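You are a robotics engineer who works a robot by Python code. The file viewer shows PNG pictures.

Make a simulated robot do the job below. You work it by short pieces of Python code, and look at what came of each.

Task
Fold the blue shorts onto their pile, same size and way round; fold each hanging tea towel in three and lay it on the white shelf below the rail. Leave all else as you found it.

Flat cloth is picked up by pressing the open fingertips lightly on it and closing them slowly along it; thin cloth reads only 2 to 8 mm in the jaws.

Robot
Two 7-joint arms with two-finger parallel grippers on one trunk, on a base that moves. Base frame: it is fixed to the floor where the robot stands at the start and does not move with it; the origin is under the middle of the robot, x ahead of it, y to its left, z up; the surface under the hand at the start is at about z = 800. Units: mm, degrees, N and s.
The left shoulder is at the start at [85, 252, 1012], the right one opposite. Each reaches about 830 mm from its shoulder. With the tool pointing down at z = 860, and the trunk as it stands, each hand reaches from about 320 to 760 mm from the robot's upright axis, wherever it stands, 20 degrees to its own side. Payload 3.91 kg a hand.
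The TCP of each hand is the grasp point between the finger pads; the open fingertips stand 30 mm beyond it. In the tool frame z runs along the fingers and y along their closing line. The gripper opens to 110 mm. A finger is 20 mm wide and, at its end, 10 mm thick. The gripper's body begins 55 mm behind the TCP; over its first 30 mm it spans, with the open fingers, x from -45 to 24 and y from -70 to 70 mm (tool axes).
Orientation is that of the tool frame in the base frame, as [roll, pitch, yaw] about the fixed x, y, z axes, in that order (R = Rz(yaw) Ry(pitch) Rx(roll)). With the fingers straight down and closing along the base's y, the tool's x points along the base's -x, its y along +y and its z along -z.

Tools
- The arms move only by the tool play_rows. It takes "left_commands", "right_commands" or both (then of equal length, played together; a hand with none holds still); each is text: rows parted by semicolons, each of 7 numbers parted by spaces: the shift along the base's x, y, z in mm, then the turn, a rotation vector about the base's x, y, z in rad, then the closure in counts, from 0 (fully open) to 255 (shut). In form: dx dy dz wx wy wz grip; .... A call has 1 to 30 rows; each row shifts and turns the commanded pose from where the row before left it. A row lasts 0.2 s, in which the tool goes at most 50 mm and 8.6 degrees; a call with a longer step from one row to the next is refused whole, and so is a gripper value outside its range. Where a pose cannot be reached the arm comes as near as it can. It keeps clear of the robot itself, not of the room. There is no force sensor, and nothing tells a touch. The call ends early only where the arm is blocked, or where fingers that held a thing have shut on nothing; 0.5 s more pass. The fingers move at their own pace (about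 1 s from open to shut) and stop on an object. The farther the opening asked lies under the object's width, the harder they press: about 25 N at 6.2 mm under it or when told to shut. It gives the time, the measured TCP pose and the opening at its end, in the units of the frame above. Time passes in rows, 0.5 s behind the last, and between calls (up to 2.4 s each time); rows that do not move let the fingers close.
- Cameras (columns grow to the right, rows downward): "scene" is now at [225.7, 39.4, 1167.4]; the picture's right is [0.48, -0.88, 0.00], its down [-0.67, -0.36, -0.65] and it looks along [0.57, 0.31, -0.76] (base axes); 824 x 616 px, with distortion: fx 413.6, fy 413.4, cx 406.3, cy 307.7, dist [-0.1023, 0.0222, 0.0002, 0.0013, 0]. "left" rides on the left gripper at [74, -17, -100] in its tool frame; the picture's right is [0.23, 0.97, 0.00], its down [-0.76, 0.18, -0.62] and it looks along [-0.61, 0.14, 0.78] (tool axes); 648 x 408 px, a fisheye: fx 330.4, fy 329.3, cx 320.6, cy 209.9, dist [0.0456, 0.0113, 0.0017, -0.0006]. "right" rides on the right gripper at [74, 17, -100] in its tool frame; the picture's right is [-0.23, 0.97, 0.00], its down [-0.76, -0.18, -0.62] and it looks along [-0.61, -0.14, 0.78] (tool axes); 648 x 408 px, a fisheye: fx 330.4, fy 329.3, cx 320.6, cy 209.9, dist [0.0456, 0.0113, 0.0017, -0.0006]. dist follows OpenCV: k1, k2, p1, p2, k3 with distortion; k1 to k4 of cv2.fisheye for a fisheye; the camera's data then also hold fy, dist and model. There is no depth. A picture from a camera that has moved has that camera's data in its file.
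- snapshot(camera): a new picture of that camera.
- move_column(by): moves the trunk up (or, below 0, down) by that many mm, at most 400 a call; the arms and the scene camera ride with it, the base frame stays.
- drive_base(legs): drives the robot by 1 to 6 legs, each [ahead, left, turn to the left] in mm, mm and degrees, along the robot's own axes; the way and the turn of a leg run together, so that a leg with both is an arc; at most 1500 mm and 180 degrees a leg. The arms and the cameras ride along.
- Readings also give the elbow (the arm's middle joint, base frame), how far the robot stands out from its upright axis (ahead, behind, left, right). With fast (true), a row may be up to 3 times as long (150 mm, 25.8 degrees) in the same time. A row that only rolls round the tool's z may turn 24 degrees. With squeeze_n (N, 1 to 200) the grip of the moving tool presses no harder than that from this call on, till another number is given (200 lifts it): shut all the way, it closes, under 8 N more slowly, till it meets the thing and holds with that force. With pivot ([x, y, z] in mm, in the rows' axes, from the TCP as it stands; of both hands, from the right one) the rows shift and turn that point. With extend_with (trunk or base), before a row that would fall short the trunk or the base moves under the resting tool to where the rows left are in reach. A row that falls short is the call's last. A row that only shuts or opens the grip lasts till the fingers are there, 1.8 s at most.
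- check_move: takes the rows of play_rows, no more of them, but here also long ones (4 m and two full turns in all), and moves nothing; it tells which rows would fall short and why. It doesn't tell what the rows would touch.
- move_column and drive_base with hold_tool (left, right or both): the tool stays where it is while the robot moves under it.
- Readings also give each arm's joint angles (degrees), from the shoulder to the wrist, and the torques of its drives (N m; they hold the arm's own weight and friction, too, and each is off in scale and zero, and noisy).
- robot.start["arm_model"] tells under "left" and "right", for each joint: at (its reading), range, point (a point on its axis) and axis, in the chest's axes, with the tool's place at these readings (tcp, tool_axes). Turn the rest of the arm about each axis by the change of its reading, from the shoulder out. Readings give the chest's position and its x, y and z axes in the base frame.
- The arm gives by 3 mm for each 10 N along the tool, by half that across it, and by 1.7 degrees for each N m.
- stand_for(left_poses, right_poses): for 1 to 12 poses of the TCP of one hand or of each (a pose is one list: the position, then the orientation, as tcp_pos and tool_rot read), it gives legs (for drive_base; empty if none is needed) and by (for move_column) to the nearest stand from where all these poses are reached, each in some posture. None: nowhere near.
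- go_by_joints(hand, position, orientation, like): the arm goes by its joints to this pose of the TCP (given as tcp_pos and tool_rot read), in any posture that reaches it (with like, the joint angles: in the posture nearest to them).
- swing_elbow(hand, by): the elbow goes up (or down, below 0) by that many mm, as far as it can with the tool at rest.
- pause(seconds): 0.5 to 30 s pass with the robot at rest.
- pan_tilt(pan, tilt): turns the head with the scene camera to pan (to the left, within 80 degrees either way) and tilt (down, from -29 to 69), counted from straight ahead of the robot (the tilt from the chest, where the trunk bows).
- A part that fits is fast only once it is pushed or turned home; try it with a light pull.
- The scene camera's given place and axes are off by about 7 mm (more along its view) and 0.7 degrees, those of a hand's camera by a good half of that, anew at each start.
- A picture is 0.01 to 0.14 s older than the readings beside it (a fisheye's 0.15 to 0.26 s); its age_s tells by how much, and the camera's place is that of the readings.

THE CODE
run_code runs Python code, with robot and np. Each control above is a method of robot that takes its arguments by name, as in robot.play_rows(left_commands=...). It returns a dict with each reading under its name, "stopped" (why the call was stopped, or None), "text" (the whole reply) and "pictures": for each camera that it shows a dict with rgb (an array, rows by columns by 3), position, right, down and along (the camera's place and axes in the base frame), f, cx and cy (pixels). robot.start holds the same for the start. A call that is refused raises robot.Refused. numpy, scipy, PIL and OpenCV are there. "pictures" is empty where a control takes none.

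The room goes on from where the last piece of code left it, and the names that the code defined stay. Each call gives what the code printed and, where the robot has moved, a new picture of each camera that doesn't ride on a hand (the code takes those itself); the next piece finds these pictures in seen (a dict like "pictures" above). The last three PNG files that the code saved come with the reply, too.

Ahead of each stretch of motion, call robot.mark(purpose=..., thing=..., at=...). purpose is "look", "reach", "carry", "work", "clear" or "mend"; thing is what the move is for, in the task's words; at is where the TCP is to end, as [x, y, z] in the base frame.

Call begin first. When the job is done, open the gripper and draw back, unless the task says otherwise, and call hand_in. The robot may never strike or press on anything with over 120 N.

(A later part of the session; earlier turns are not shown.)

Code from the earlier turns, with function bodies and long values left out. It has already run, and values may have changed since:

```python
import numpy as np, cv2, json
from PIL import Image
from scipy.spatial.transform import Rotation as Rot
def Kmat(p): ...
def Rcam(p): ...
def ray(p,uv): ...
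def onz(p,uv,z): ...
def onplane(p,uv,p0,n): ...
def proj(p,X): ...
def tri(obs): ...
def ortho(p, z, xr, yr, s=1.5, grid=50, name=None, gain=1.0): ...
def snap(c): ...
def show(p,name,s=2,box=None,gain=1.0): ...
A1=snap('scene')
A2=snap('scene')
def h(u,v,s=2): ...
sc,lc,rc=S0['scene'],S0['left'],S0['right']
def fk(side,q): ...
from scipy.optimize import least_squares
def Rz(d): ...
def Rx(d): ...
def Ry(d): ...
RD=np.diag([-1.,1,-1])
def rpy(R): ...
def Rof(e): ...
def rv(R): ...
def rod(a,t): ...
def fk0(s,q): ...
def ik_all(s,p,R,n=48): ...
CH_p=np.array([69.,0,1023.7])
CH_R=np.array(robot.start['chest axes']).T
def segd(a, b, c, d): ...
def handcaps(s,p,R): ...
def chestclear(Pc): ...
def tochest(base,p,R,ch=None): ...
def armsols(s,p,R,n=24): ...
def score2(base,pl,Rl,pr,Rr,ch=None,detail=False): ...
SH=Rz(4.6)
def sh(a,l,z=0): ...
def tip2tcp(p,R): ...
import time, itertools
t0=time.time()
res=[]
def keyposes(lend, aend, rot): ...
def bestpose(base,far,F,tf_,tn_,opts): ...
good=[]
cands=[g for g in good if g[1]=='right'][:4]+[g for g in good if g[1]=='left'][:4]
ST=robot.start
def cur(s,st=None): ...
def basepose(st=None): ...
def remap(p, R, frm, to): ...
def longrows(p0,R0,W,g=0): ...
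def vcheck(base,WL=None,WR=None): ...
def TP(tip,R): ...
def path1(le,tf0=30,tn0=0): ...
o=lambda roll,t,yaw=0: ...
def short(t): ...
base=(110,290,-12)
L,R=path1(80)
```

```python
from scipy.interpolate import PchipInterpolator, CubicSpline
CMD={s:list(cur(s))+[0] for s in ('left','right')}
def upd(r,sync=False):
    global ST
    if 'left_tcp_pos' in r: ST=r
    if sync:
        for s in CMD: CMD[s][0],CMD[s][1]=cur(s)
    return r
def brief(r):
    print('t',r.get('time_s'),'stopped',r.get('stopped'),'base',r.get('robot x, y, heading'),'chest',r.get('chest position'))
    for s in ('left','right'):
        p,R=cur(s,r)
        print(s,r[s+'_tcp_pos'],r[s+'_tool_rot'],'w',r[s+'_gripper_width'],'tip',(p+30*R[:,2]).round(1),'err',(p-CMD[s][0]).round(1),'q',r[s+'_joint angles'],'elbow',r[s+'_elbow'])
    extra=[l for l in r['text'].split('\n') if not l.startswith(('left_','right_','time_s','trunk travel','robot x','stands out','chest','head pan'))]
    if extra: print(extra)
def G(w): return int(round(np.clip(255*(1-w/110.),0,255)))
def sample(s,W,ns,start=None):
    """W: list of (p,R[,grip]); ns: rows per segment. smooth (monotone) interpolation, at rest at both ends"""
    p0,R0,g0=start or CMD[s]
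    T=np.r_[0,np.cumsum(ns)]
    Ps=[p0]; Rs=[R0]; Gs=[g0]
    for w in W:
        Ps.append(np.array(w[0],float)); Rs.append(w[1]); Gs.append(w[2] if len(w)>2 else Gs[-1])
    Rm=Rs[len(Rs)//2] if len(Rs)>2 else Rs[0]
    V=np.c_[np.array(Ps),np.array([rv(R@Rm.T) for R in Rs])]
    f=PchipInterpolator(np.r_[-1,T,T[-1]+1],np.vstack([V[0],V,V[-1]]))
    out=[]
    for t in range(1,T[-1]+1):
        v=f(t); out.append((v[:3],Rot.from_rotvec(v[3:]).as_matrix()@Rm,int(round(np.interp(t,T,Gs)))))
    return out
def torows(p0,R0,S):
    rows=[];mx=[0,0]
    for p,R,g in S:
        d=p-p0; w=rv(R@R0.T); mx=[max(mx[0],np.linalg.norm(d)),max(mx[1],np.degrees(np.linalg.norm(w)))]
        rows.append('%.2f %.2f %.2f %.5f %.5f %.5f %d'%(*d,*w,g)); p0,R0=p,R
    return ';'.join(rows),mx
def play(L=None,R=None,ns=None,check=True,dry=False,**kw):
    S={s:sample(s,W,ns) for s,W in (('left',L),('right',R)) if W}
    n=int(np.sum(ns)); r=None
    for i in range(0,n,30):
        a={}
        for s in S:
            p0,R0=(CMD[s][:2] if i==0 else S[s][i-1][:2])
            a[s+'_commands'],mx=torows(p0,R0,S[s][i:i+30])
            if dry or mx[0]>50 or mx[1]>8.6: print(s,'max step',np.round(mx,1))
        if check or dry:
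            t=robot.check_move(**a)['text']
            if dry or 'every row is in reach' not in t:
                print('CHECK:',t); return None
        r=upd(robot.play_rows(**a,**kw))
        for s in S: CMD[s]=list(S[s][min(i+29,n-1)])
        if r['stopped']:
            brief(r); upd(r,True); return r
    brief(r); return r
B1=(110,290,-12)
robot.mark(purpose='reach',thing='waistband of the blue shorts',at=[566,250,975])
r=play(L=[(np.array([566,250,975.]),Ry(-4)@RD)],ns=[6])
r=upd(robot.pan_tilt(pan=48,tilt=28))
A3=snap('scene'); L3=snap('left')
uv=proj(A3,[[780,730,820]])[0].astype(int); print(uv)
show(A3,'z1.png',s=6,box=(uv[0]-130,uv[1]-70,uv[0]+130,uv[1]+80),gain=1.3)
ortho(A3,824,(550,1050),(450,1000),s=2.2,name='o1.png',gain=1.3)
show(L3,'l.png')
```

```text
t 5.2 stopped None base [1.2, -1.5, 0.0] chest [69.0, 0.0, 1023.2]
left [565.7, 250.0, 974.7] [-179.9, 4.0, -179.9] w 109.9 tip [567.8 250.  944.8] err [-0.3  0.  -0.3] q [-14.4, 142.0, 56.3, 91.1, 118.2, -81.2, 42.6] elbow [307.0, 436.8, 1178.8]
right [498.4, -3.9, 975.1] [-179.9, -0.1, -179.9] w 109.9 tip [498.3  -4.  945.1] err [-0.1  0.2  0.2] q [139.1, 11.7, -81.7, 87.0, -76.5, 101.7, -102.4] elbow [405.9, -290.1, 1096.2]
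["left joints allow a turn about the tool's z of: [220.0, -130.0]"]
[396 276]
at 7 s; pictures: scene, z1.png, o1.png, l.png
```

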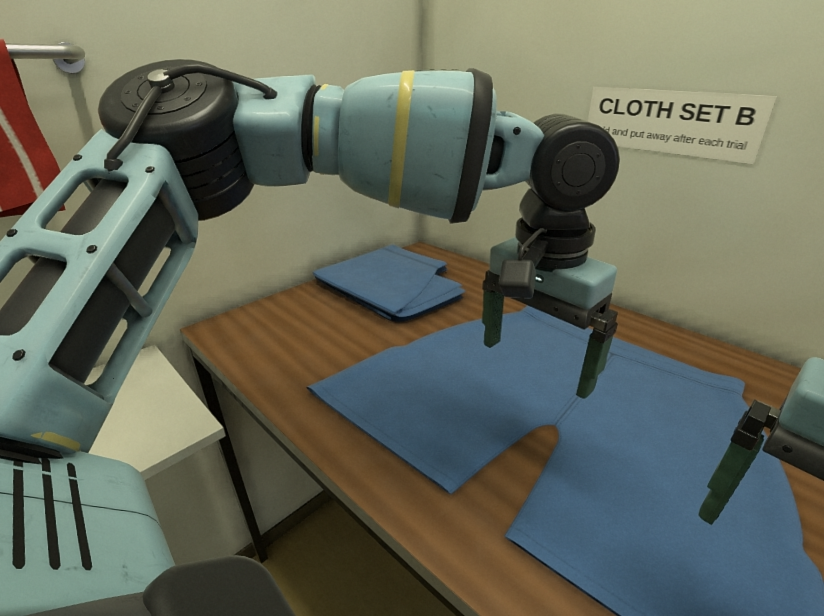

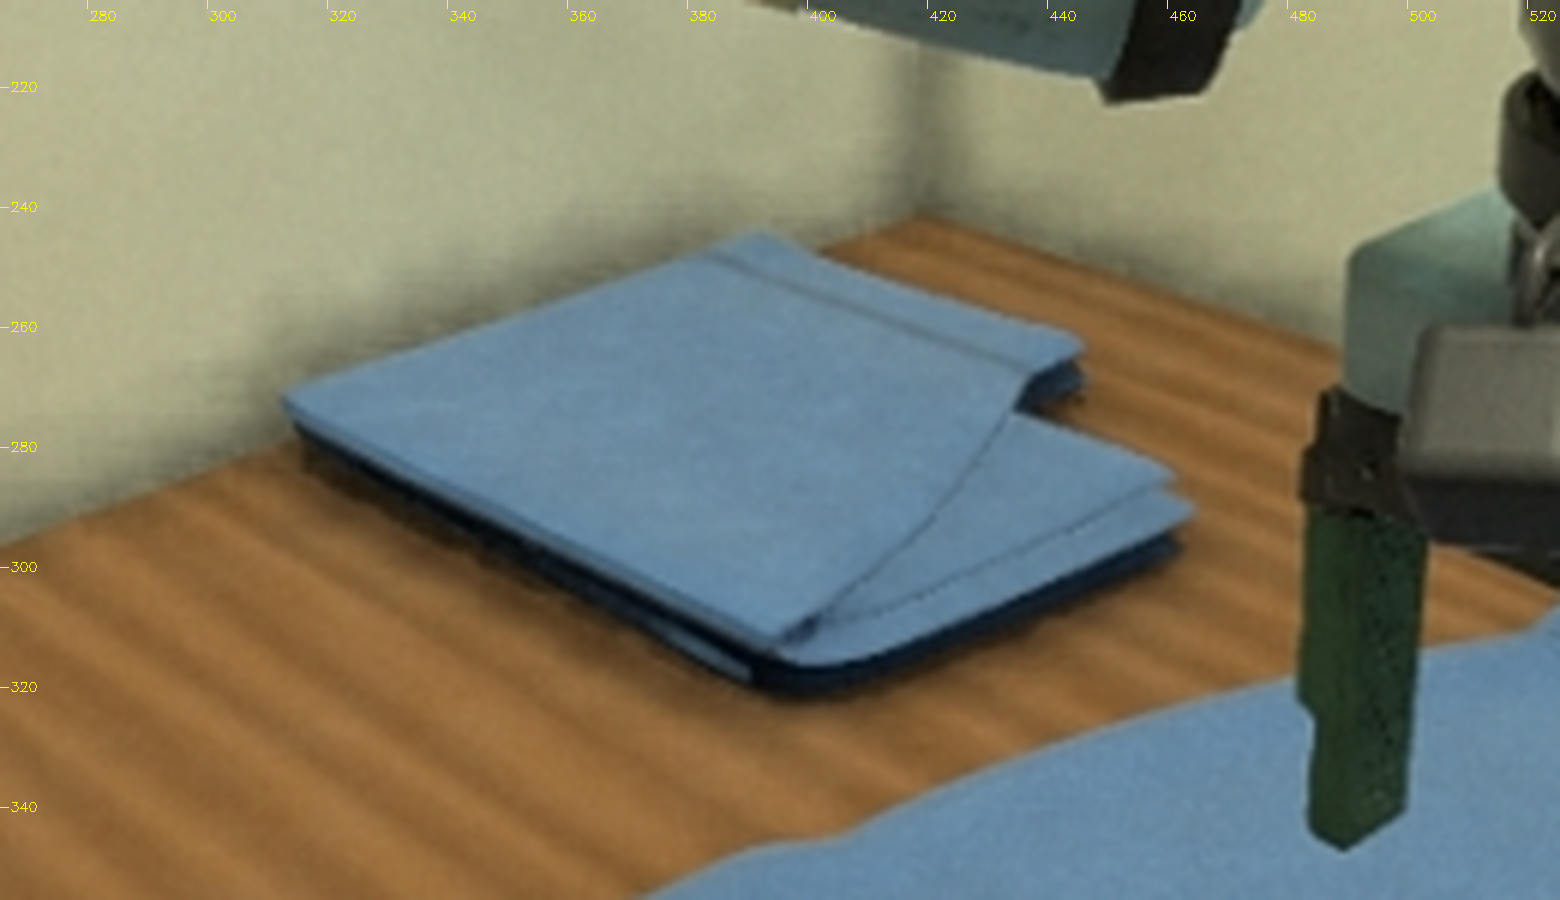

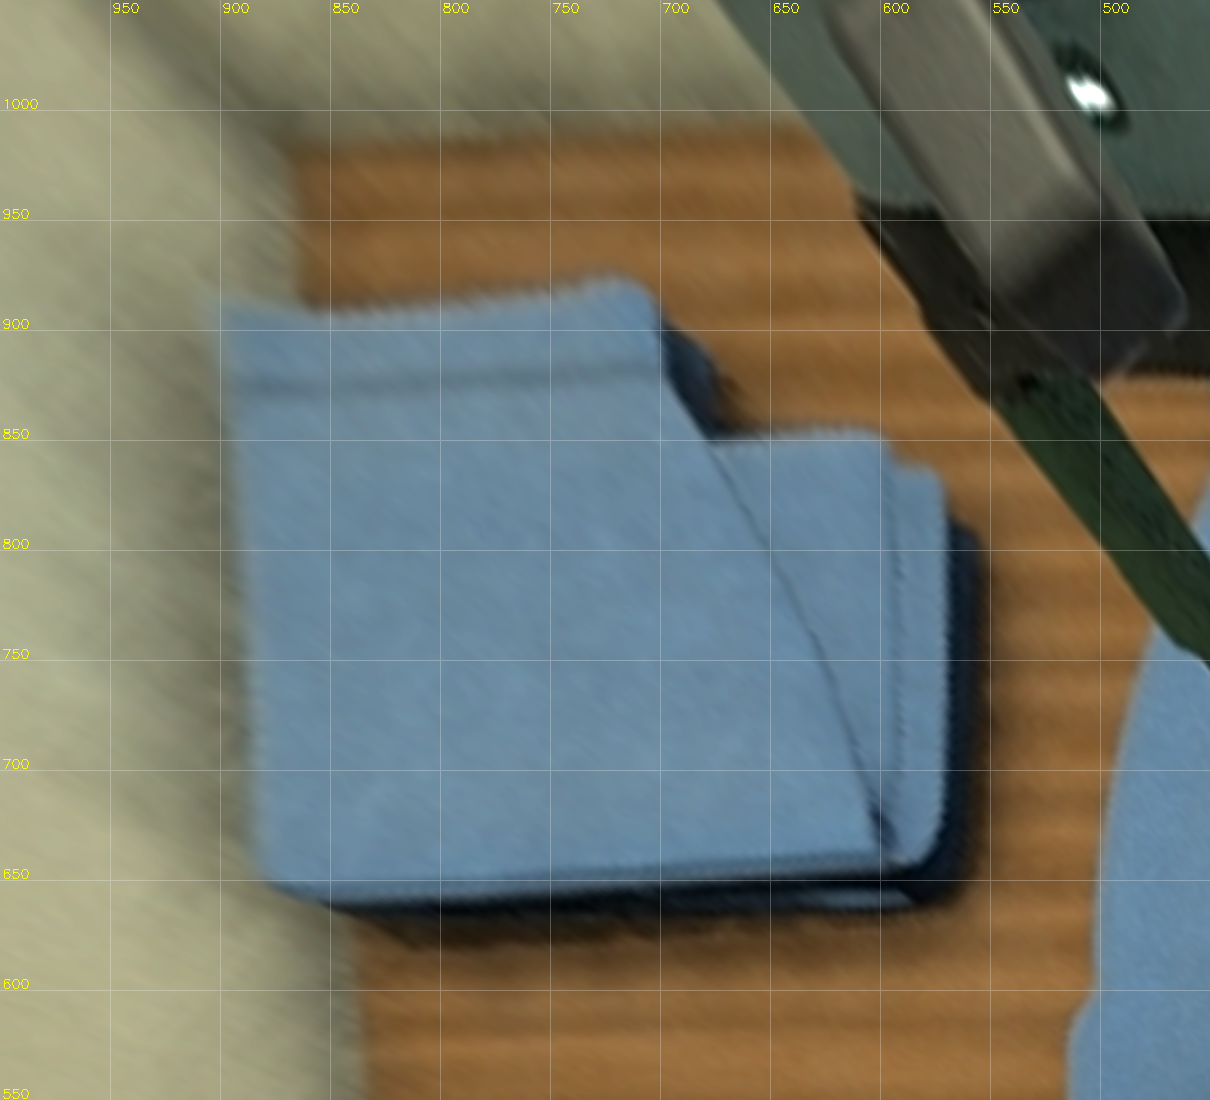

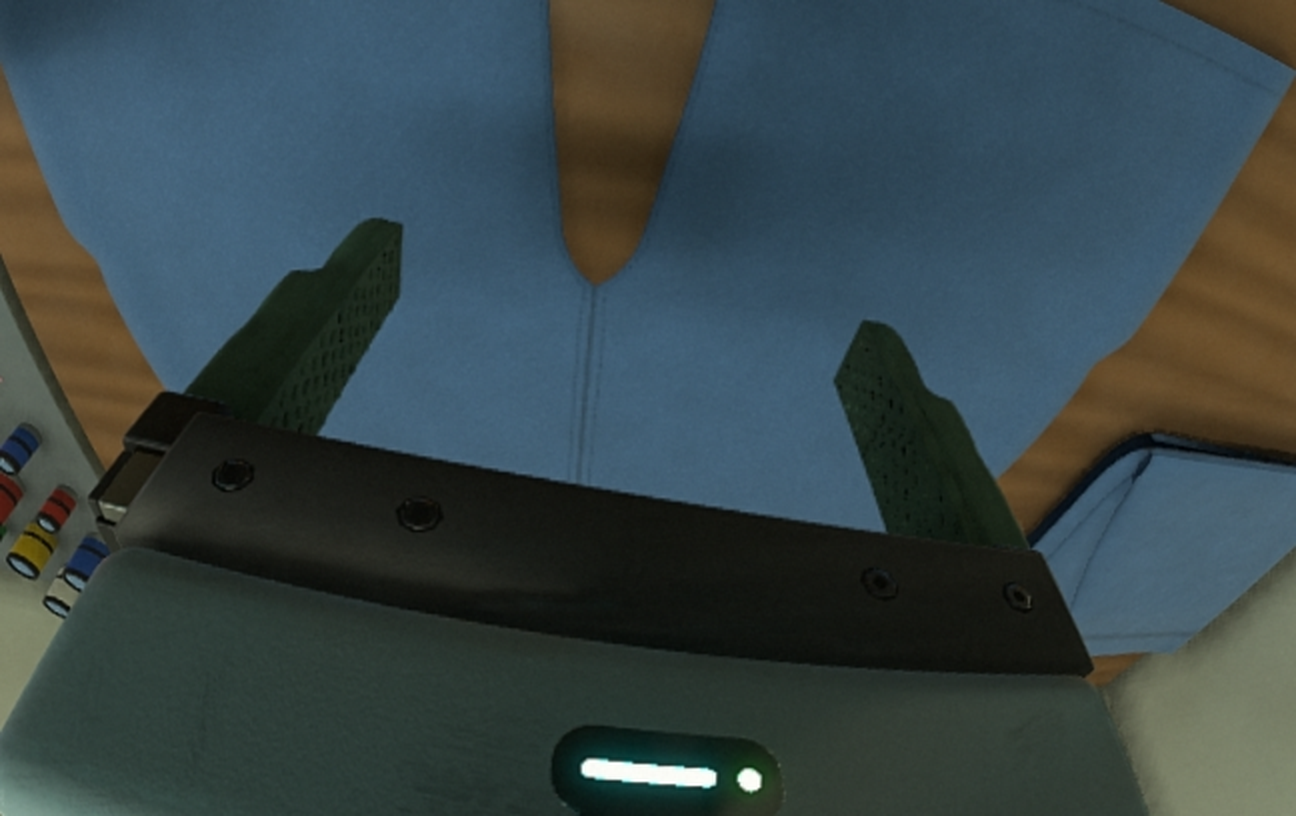

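```python
pL,RL=remap(*TP(sh(250,0,115),o(0,30)),B1,basepose())
sol=armsols('left',*tochest(basepose(),pL,RL),n=36)
for q,E in zip(sol['q'],sol['E']):
    if q[5]<0: print(q.round(),(CH_R@E+CH_p).round())
robot.mark(purpose='reach',thing='waistband of the blue shorts',at=[float(v) for v in pL])
r=upd(robot.go_by_joints(hand='left',position=[float(v) for v in pL],orientation=[float(v) for v in rpy(RL)],like=[115,10,-58,52,38,-88,50]))
CMD['left'][0],CMD['left'][1]=pL,RL
brief(r); print(r['stands out'])
```

```text
[110. -21.  13.  49. -32. -94.  18.] [396. 141. 959.]
[109. -17.   3.  49. -22. -96.  22.] [401. 159. 955.]
[109. -13.  -6.  49. -13. -98.  26.] [406. 176. 954.]
[110.  -9. -15.  49.  -3. -98.  31.] [410. 194. 956.]
[112.  -5. -24.  49.   7. -98.  35.] [413. 211. 962.]
[113.  -1. -33.  49.  16. -97.  39.] [416. 228. 970.]
[116.   2. -42.  49.  26. -96.  43.] [418. 242. 981.]
[119.   5. -51.  49.  35. -93.  47.] [419. 255. 994.]
[122.   7. -61.  49.  44. -91.  50.] [ 419.  265. 1010.]
[126.   8. -71.  49.  53. -87.  53.] [ 419.  272. 1027.]
[130.   9. -80.  49.  62. -84.  55.] [ 417.  277. 1044.]
[134.  10. -90.  49.  71. -80.  57.] [ 415.  279. 1063.]
[ 138.    9. -100.   49.   79.  -76.   58.] [ 412.  277. 1081.]
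[ 142.    8. -110.   49.   88.  -71.   59.] [ 408.  272. 1098.]
[ 145.    7. -119.   49.   97.  -67.   59.] [ 404.  265. 1114.]
[ 149.    4. -129.   49.  107.  -63.   58.] [ 399.  254. 1129.]
[ 152.    2. -138.   49.  117.  -59.   56.] [ 394.  242. 1141.]
t 13.7 stopped None base [1.2, -1.5, 0.0] chest [69.0, -0.1, 1023.5]
left [759.8, 132.1, 935.9] [-180.0, 30.2, -163.3] w 109.9 tip [774.3 136.4 910. ] err [-0.5  0.  -0.1] q [119.2, 4.5, -52.4, 48.9, 35.6, -92.9, 47.4] elbow [419.0, 253.9, 995.9]
right [498.5, -4.1, 974.9] [-180.0, -0.2, -179.9] w 109.9 tip [498.4  -4.1 944.9] err [0. 0. 0.] q [139.0, 11.7, -81.7, 87.0, -76.5, 101.7, -102.4] elbow [405.9, -290.1, 1096.2]
[800.0, 320.0, 340.0, 360.0]
at 14 s; pictures: scene
```

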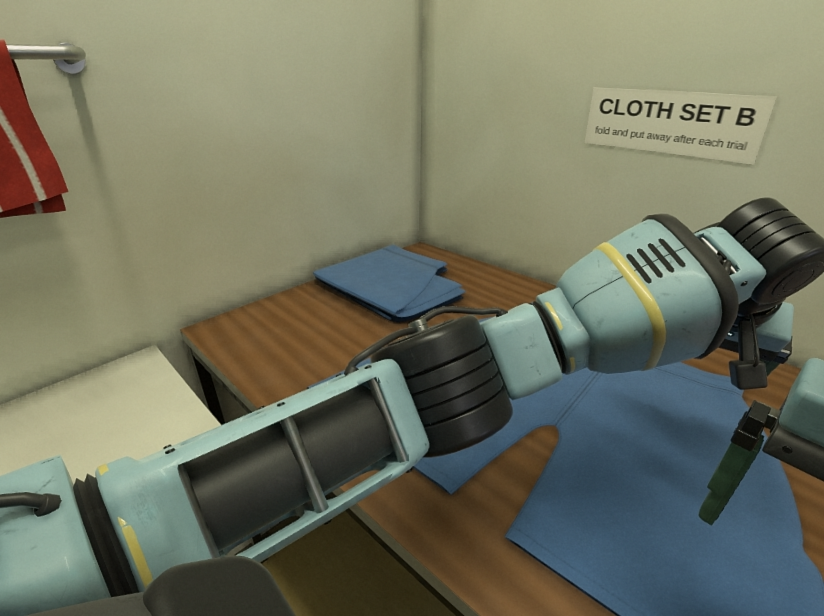

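```python
def leg_to(b1,b0=None):
    b0=basepose() if b0 is None else b0
    dth=(b1[2]-b0[2]+180)%360-180; d=Rz(-b0[2])@np.array([b1[0]-b0[0],b1[1]-b0[1],0.])
    t=np.radians(dth); k=1 if abs(t)<1e-6 else (t/2)/np.sin(t/2)
    v=Rz(-dth/2)@d*k; return [float(round(v[0],1)),float(round(v[1],1)),float(round(dth,1))]
def drive(*bs,**kw):
    b0=basepose(); legs=[]
    for b in bs: legs.append(leg_to(b,b0)); b0=np.array(b,float)
    t0=ST['time_s']; r=upd(robot.drive_base(legs=legs,**kw),True); print(legs,'took',r['time_s']-t0); brief(r); print(r['stands out']); return r
def path1(le):
    L=[TP(sh(255,0,0),o(0,30)),TP(sh(250,(le-190)/2,170),o(0,45)),TP(sh(235,le-190,335),o(0,60)),TP(sh(250,le-160,200),o(0,45)),TP(sh(255,le-10,15),o(-20,30))]
    R=[TP(sh(-145,0,0),o(0,0)),TP(sh(-145,(le-290)/2,160),o(15,0)),TP(sh(-145,le-300,305),o(35,0)),TP(sh(-145,le-200,175),o(15,0)),TP(sh(-145,le-45,15),o(-10,0))]
    return L,R
for le in (60,80,100): 
    t=vcheck(B1,*path1(le)); print(le,t)
robot.mark(purpose='reach',thing='blue shorts',at=[895,264,935])
r=drive(B1)
r=upd(robot.pan_tilt(pan=8,tilt=45))
A4=snap('scene'); L4=snap('left'); R4=snap('right')
show(L4,'l.png'); show(R4,'r.png')
ortho(A4,797,(350,1100),(-200,700),s=1.5,name='o1.png',gain=1.3)
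```

```text
60 left hand would fall short: row 3, 4 (row 3: the arm would meet the robot's body; short by 72.0 mm and 6.0 degrees; another posture of the arm reaches the last pose; with extend_with the robot looks for a place from which the rows are in reach)
80 left hand would fall short: row 3, 4 (row 3: the arm would meet the robot's body; short by 34.0 mm and 3.0 degrees; another posture of the arm reaches the last pose; with extend_with the robot looks for a place from which the rows are in reach)
100 every row is in reach
[[77.9, 301.8, -12.0]] took 3.3000000000000007
t 17.0 stopped None base [105.0, 294.6, -11.8] chest [174.7, 278.0, 1023.5]
left [878.2, 266.7, 936.1] [180.0, 30.2, -175.1] w 109.9 tip [893.2 268.  910.2] err [0. 0. 0.] q [119.2, 4.5, -52.4, 48.8, 35.6, -92.9, 47.3] elbow [570.0, 456.0, 995.9]
right [594.7, 186.2, 974.8] [-180.0, -0.2, 168.3] w 109.9 tip [594.6 186.2 944.8] err [0. 0. 0.] q [139.1, 11.7, -81.7, 87.0, -76.5, 101.7, -102.4] elbow [446.1, -74.9, 1095.9]
[800.0, 320.0, 330.0, 360.0]
at 19 s; pictures: scene, l.png, r.png, o1.png
```

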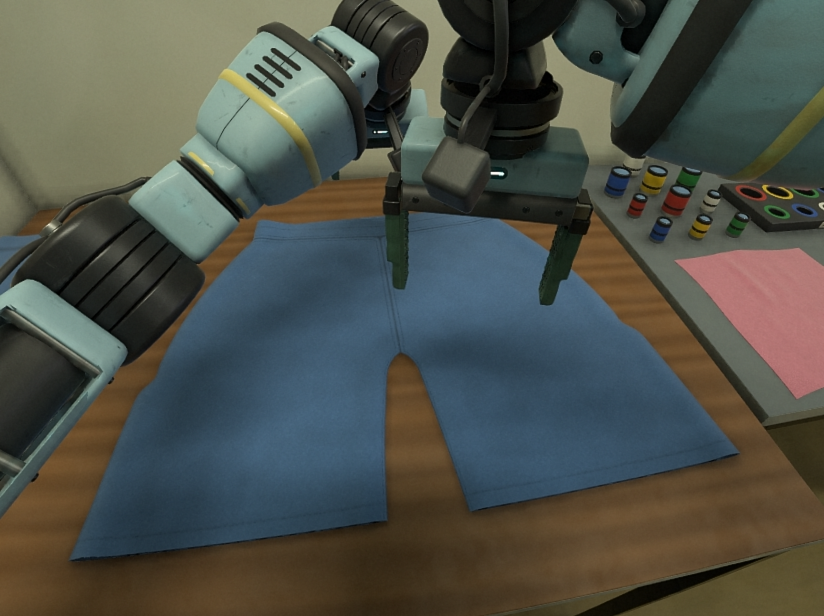

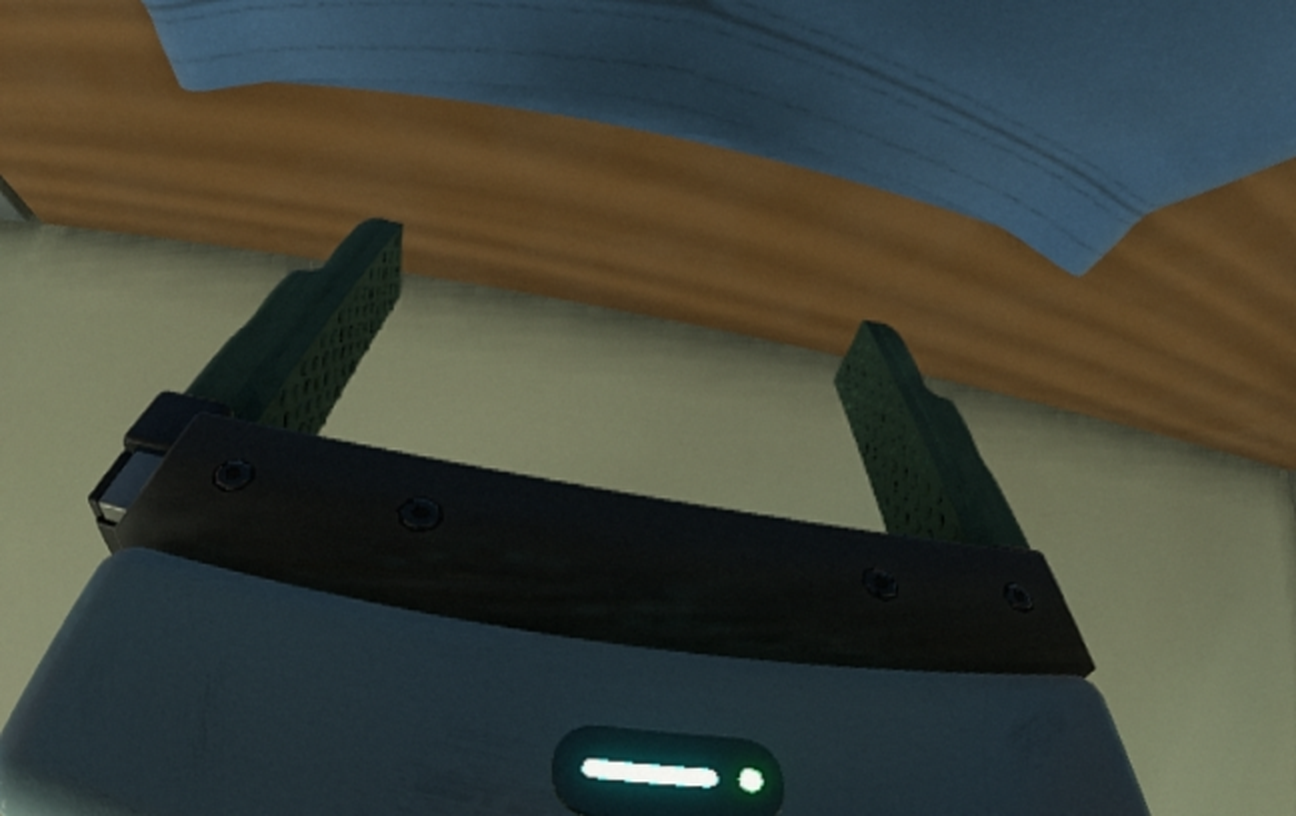

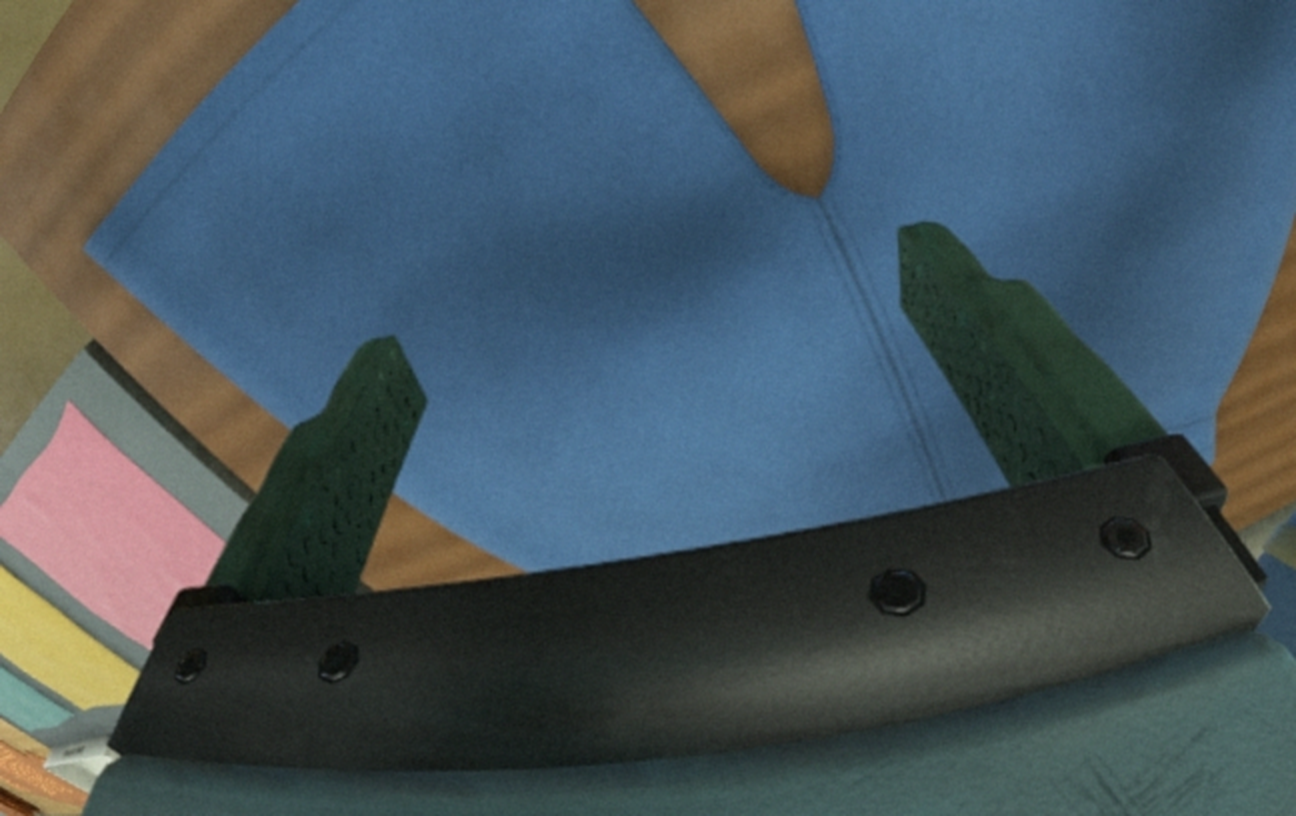

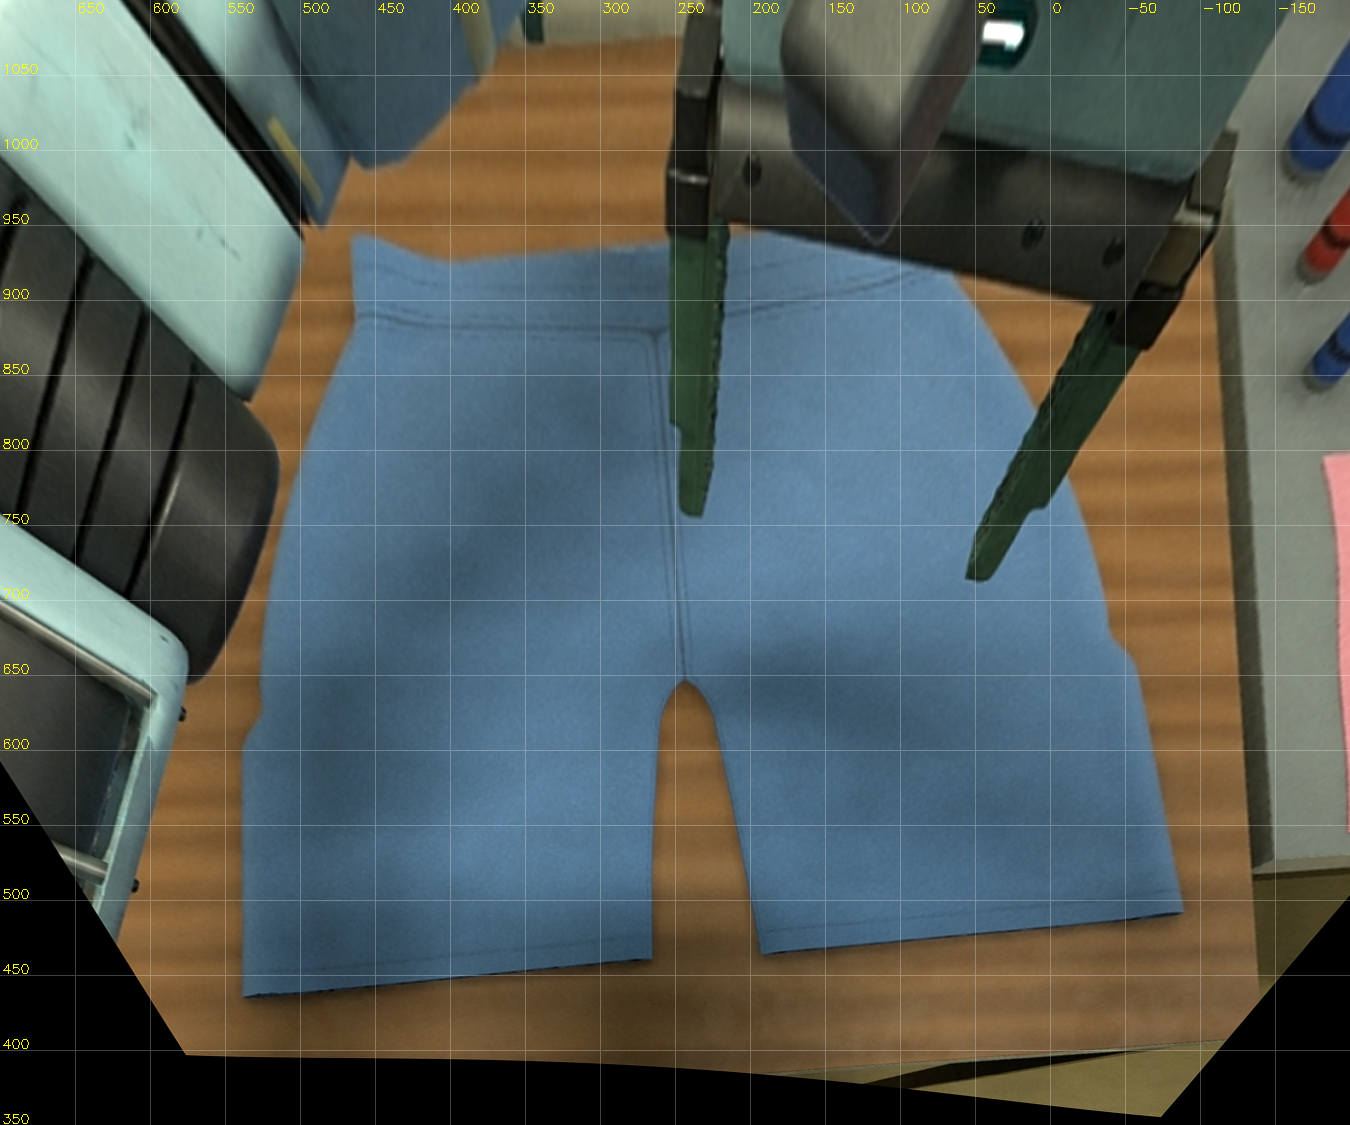

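```python
def refine(p,uv,w=5):
    im=p['rgb'].astype(np.float32); g=(im[...,2]-im[...,0])/(im.sum(-1)+30)*400; g=cv2.GaussianBlur(g,(0,0),0.8)
    c=np.array([[uv]],np.float32); cv2.cornerSubPix(g,c,(w,w),(-1,-1),(3,40,0.01)); return c[0,0].astype(float)
pics={'S':sc,'A1':A1,'A2':A2,'A3':A3,'A4':A4,'L0':lc,'L3':L3,'L4':L4,'R0':rc,'R4':R4}
camof={k:('left' if k[0]=='L' else 'right' if k[0]=='R' else 'scene') for k in pics}
OB={'Lout':{'S':h(331,503),'L0':h(987,159),'A1':h(1060,1015),'A3':[307,387],'A4':[72,559]},
'Lin':{'S':h(670,621),'L0':h(382,80),'A2':h(320,418),'A3':[451,492],'A4':[387,520]},
'Rin':{'S':h(784,665),'L0':h(234,74),'A2':h(455,408),'A3':[506,537],'A4':[473,510]},
'Rout':{'S':h(1301,837),'R0':h(448,188),'A2':h(993,356),'A4':[738,454],'R4':h(83,248)},
'crotch':{'S':h(847,455),'R0':h(1135,338),'L0':h(345,401),'A2':h(427,165),'A4':[402,352],'L3':h(595,286),'R4':h(818,198),'A3':[554,424]},
'wL':{'S':h(779,226),'A4':[257,221],'L4':h(1080,277)},
'wLb':{'A4':[254,238],'L4':h(1143,213),'R4':h(1216,414),'S':h(760,250)},
'wR':{'A3':[744,378],'L4':h(184,91)},
}
tiles=[]
for n,d in OB.items():
    row=[]
    for k,uv in d.items():
        if n in('Lout','Lin','Rin','Rout'):
            u2=refine(pics[k],uv,4)
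            if np.linalg.norm(u2-uv)<2.0: d[k]=u2
        t=cv2.getRectSubPix(pics[k]['rgb'],(21,21),tuple(map(float,d[k]))); t=cv2.resize(t,None,fx=7,fy=7,interpolation=cv2.INTER_CUBIC)
        t=np.clip(t*1.5,0,255).astype(np.uint8); cv2.circle(t,(73,73),2,(255,0,0),-1); cv2.putText(t,n+k,(2,12),0,0.45,(255,255,0),1); row.append(t)
    row+=[np.zeros_like(row[0])]*(8-len(row)); tiles.append(np.hstack(row))
Image.fromarray(np.vstack(tiles)).save('t.png')
def corr(p,e):
    Rc=Rcam(p); q=dict(p); Rn=Rot.from_rotvec(np.radians(e[3:])).as_matrix()@Rc
    q['position']=np.array(p['position'])+Rc.T@e[:3]; q['right'],q['down'],q['along']=Rn; return q
names=list(OB); cams=['scene','left','right']
def resid(x):
    E={c:x[6*i:6*i+6] for i,c in enumerate(cams)}; X=x[18:].reshape(-1,3); r=[]
    for j,n in enumerate(names):
        for k,uv in OB[n].items():
            q=corr(pics[k],E[camof[k]]); dist=np.linalg.norm(X[j]-q['position'])
            sig=np.hypot(0.7,(1.0 if k[0] in 'AS' else 2.0)*q['f']/dist)
            r+=list((proj(q,X[j])[0]-uv)/sig)
    r+=list(E['scene']/[4,4,6,.45,.45,.45])+list(E['left']/[2.2,2.2,3.3,.25,.25,.25])+list(E['right']/[2.2,2.2,3.3,.25,.25,.25])
    z=X[:5,2]; r+=list((z-z.mean())/1.5)
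    return np.array(r)
X0=np.array([tri([(pics[k],uv) for k,uv in OB[n].items()])[0] for n in names])
f=least_squares(resid,np.r_[np.zeros(18),X0.ravel()],loss='soft_l1')
cov=np.linalg.inv(f.jac.T@f.jac); sd=np.sqrt(np.diag(cov))
EC={c:f.x[6*i:6*i+6] for i,c in enumerate(cams)}
print({c:v.round(2) for c,v in EC.items()}, np.sqrt(np.mean(f.fun**2)))
for j,n in enumerate(names): print(n,f.x[18+3*j:21+3*j].round(1),sd[18+3*j:21+3*j].round(1))
print(onz(corr(L4,EC['left']),[h(700,6),h(620,124),h(780,160)],798).round(1), onz(corr(A4,EC['scene']),[[381,237]],798).round(1))
```

```text
{'scene': array([ 3.3 , -6.54, -7.11,  0.61,  0.84,  0.58]), 'left': array([ 0.53,  0.04, -1.82, -0.04,  0.08, -0.12]), 'right': array([-0.7 ,  0.52,  7.48,  0.07,  0.02, -0.24])} 0.698858802610832
Lout [427.9 540.8 800.7] [1.4 2.4 2.8]
Lin [457.7 265.2 800. ] [1.2 1.5 2.5]
Rin [462.  190.3 800.3] [1.3 1.4 2.6]
Rout [494.3 -90.  800.4] [1.4 1.4 2.7]
crotch [645.2 246.1 799.9] [1.8 1.5 2.6]
wL [919.7 470.3 809.5] [4.5 3.3 3.9]
wLb [877.9 467.7 803.6] [3.7 2.9 3.6]
wR [961.4  84.1 807.5] [5.  2.1 4. ]
[[880.9 271.5 798. ]
 [940.6 261.3 798. ]
 [933.8 323.7 798. ]] [[876.9 268.6 798. ]]
at 19 s; pictures: t.png
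```

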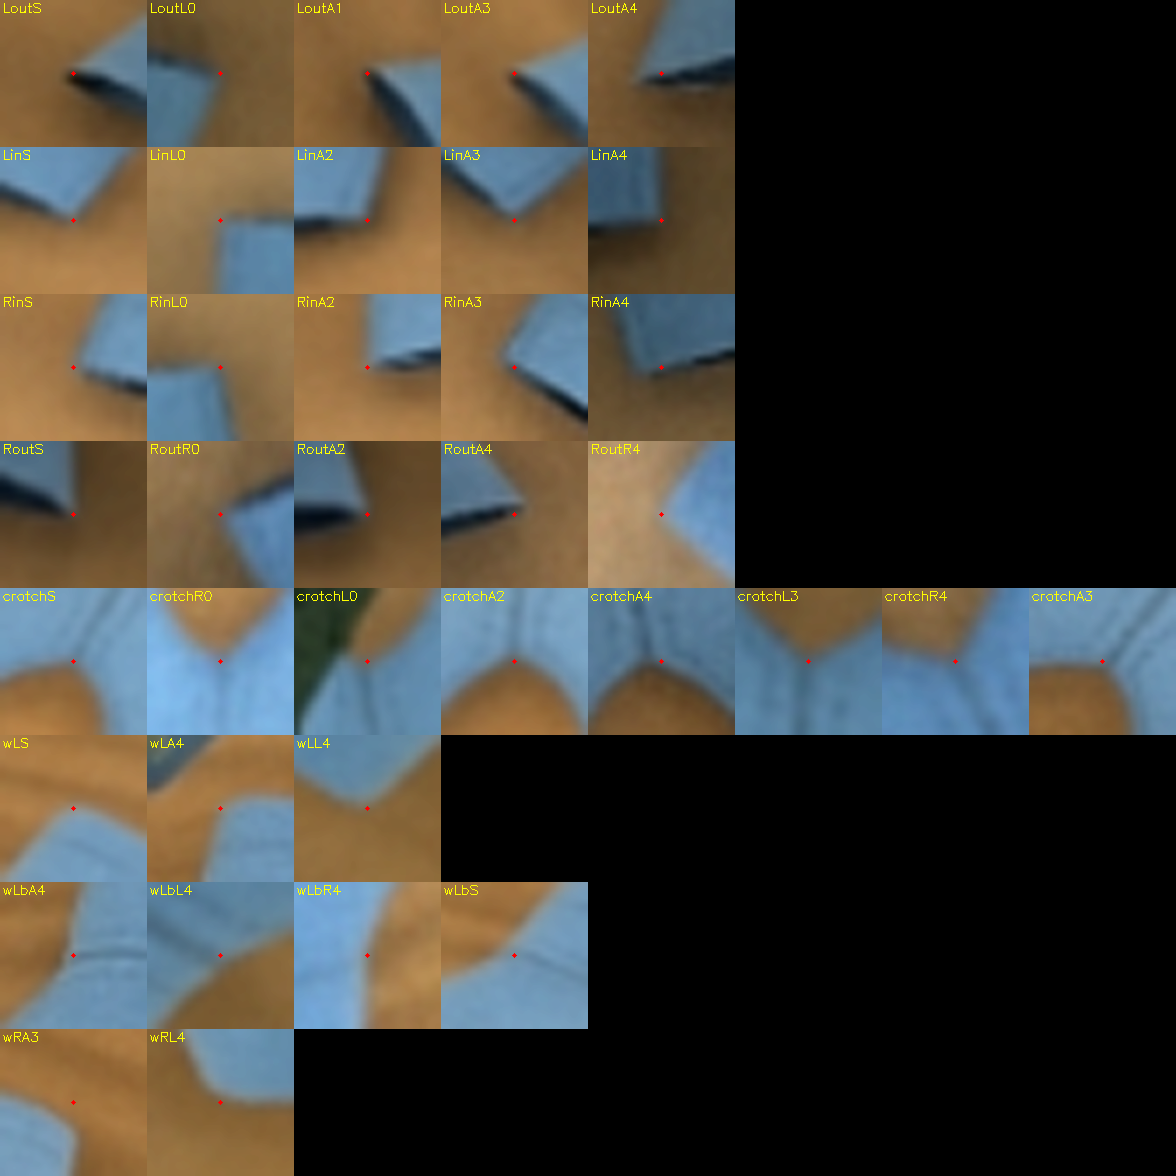

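```python
SH=Rz(5.9); C0=np.array([645,246.5,0.]); ZT=798
def C(p,c='scene'): return corr(p,EC[c])
def chestof(r): return np.array(r['chest position']),np.array(r['chest axes']).T
def jac(s,r):
    p,R,pts,ax=fk0(s,r[s+'_joint angles']); cp,cR=chestof(r)
    return np.array([cR@np.cross(a,p+30*R[:,2]-q) for a,q in zip(ax,pts)])/1000.
def force(s,r,r0):
    J=jac(s,r); dt=np.array(r[s+'_joint torques'])-np.array(r0[s+'_joint torques'])
    return (-np.linalg.lstsq(J,dt,rcond=None)[0]).round(1),dt.round(2)
robot.mark(purpose='reach',thing='middle line of the blue shorts',at=[float(v) for v in TP(sh(260,0,3),o(0,30))[0]])
r=play(L=[TP(sh(255,0,75),o(0,30)),TP(sh(260,0,19),o(0,30))],R=[TP(sh(-130,-6,65),o(0,0,-2)),TP(sh(-145,0,14),o(0,0))],ns=[5,4])
H0=r
L5=snap('left'); R5=snap('right'); show(L5,'l.png',gain=1.5); show(R5,'r.png',gain=1.2)
print(onz(C(R5,'right'),[h(650,300)],800))
```

```text
t 20.7 stopped None base [105.1, 294.9, -11.8] chest [174.7, 278.8, 1026.0]
left [888.9, 272.0, 843.0] [180.0, 30.2, -174.1] w 109.9 tip [903.9 273.6 817.1] err [0.2 0.3 0. ] q [110.5, 4.8, -53.7, 47.6, 31.7, -84.5, 49.4] elbow [564.1, 460.0, 949.0]
right [500.9, 232.5, 841.4] [-179.8, 0.0, -174.0] w 109.9 tip [500.9 232.4 811.4] err [ 0.1  0.9 -0.6] q [127.3, 11.1, -89.4, 110.3, -87.4, 90.4, -98.5] elbow [458.0, -73.0, 1029.1]
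["left joints allow a turn about the tool's z of: [230.0, -140.0]", "right joints allow a turn about the tool's z of: [270.0, -70.0]"]
[[503.17194601 234.21593544 800.        ]]
at 21 s; pictures: scene, l.png, r.png
```

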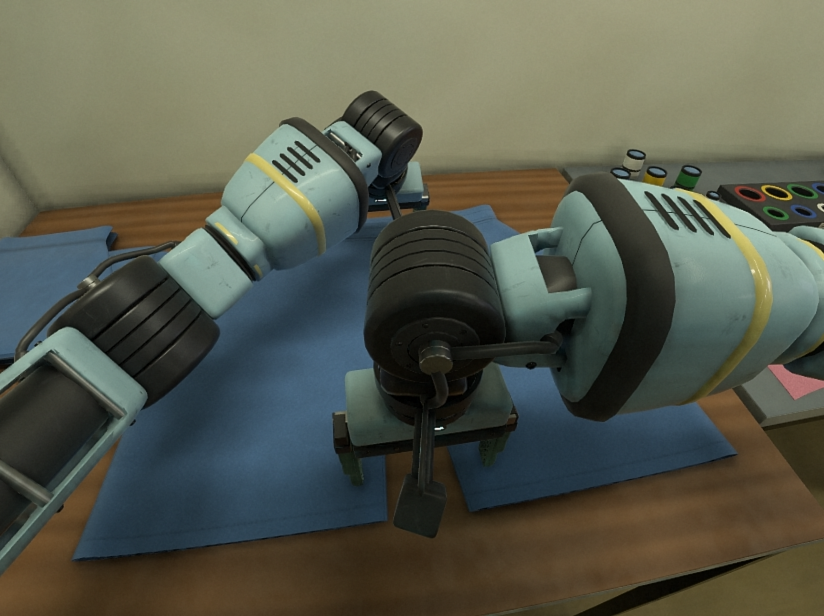

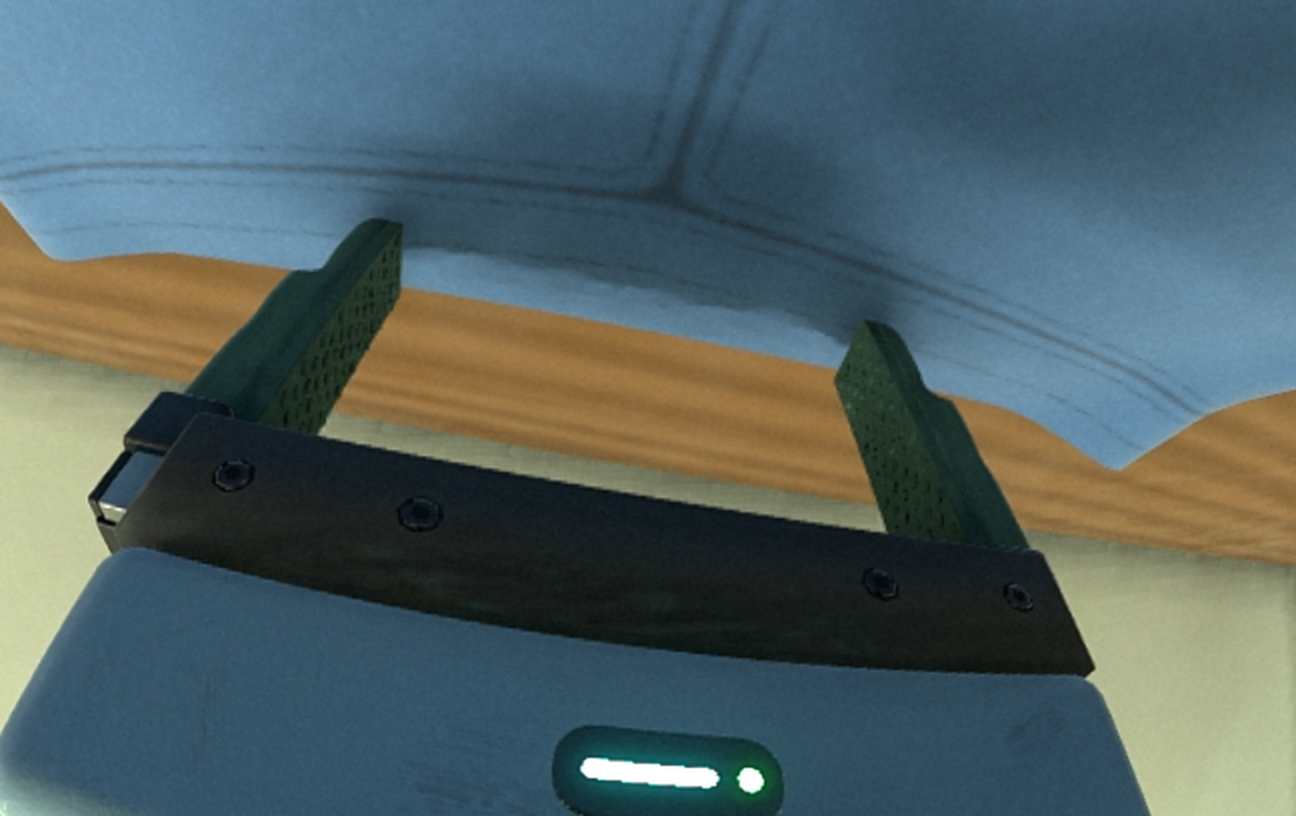

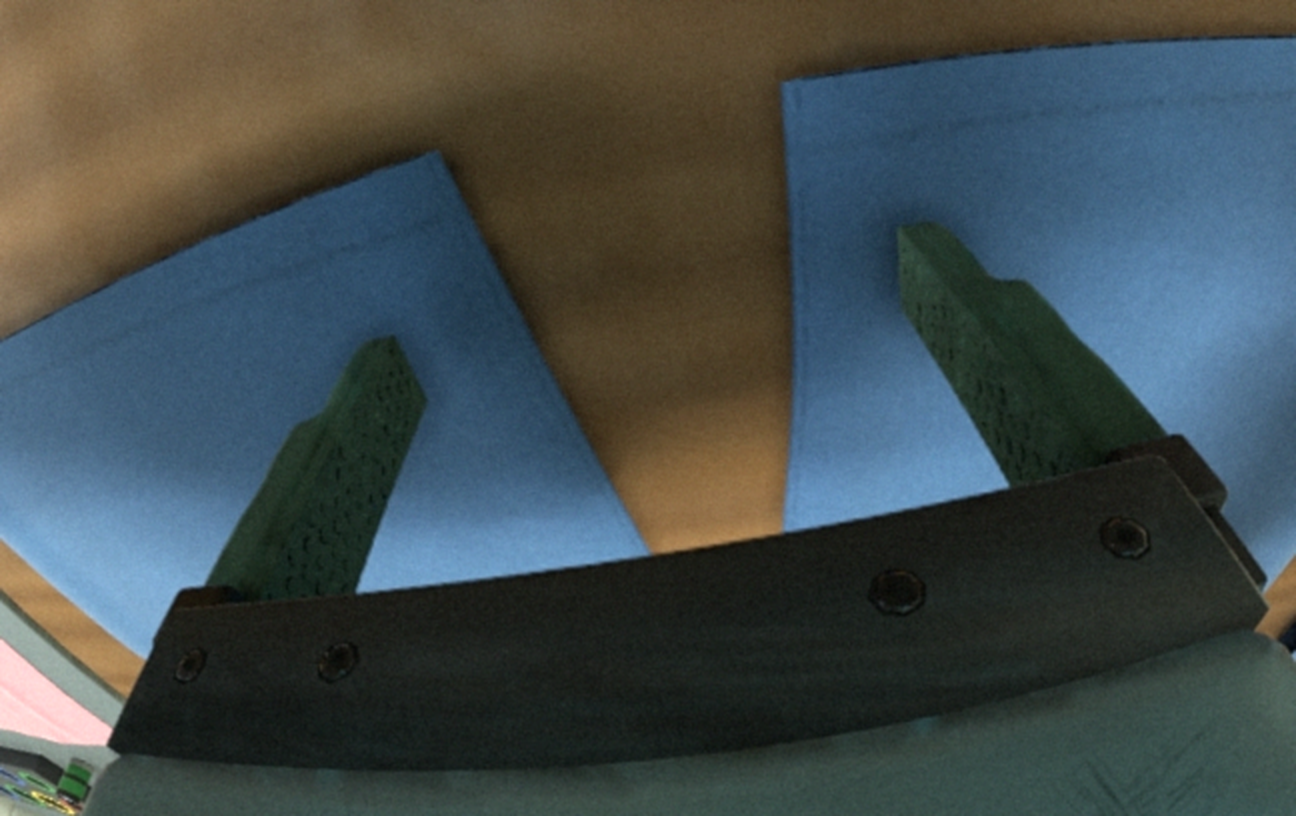

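```python
def toolpts(s,r,pts):
    p,R=cur(s,r); return np.array([p+R@np.array(v,float) for v in pts])
tips=[(10,-55,30),(-10,-55,30),(10,55,30),(-10,55,30)]
print(proj(L5,toolpts('left',H0,tips))*2+.5, proj(R5,toolpts('right',H0,tips))*2+.5)
for z in (797,800,803):
    a=onz(R5,[h(440,151),h(782,82)],z); print(z,a.round(1),np.linalg.norm(a[0]-a[1]).round(1),a.mean(0).round(1), onz(L5,[h(672,197),h(620,324)],z).round(1))
r=play(L=[TP(sh(261,0,5),o(0,30))],R=[TP(sh(-145,0,0),o(0,0))],ns=[3])
for s in ('left','right'): print(s,force(s,r,H0))
L6=snap('left'); R6=snap('right'); show(L6,'l.png',gain=1.5); show(R6,'r.png',gain=1.2)
```

```text
[[403.74597176 238.7566355 ]
 [400.74587674 316.46438642]
 [875.49796272 336.04280483]
 [843.24233927 401.28366296]] [[404.51972425 338.5691536 ]
 [436.93012996 403.28575495]
 [873.37748836 240.46817797]
 [876.93153272 317.83004725]]
797 [[457.6 193.  797. ]
 [452.3 269.4 797. ]] 76.5 [455.  231.2 797. ] [[882.7 271.7 797. ]
 [941.  276.4 797. ]]
800 [[456.9 194.1 800. ]
 [451.8 268.8 800. ]] 74.9 [454.3 231.4 800. ] [[879.4 270.9 800. ]
 [935.9 275.4 800. ]]
803 [[456.3 195.1 803. ]
 [451.2 268.3 803. ]] 73.3 [453.7 231.7 803. ] [[876.1 270.  803. ]
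 [930.7 274.4 803. ]]
t 21.7 stopped None base [105.1, 294.9, -11.8] chest [173.7, 279.2, 1026.4]
left [889.6, 272.2, 837.0] [-179.7, 30.6, -173.9] w 109.9 tip [904.8 273.7 811.2] err [-0.1  0.4  8. ] q [109.9, 4.8, -53.6, 47.2, 31.1, -83.4, 49.5] elbow [562.8, 459.0, 945.0]
right [500.2, 233.0, 829.0] [-179.9, 0.1, -174.0] w 109.9 tip [500.3 233.  799. ] err [-0.6  1.4  1. ] q [126.1, 11.1, -90.5, 110.4, -89.0, 89.4, -98.4] elbow [458.1, -71.9, 1021.1]
["left joints allow a turn about the tool's z of: [230.0, -140.0]", "right joints allow a turn about the tool's z of: [270.0, -70.0]"]
left (array([0.5, 2.4, 9.8]), array([-6.4 , -1.9 , -1.99, -2.57,  1.47, -0.55, -0.08]))
right (array([ 1. , -0.3,  2.1]), array([-0.72, -0.43, -0.84,  0.45,  0.04, -0.03, -0.03]))
at 22 s; pictures: scene, l.png, r.png
```

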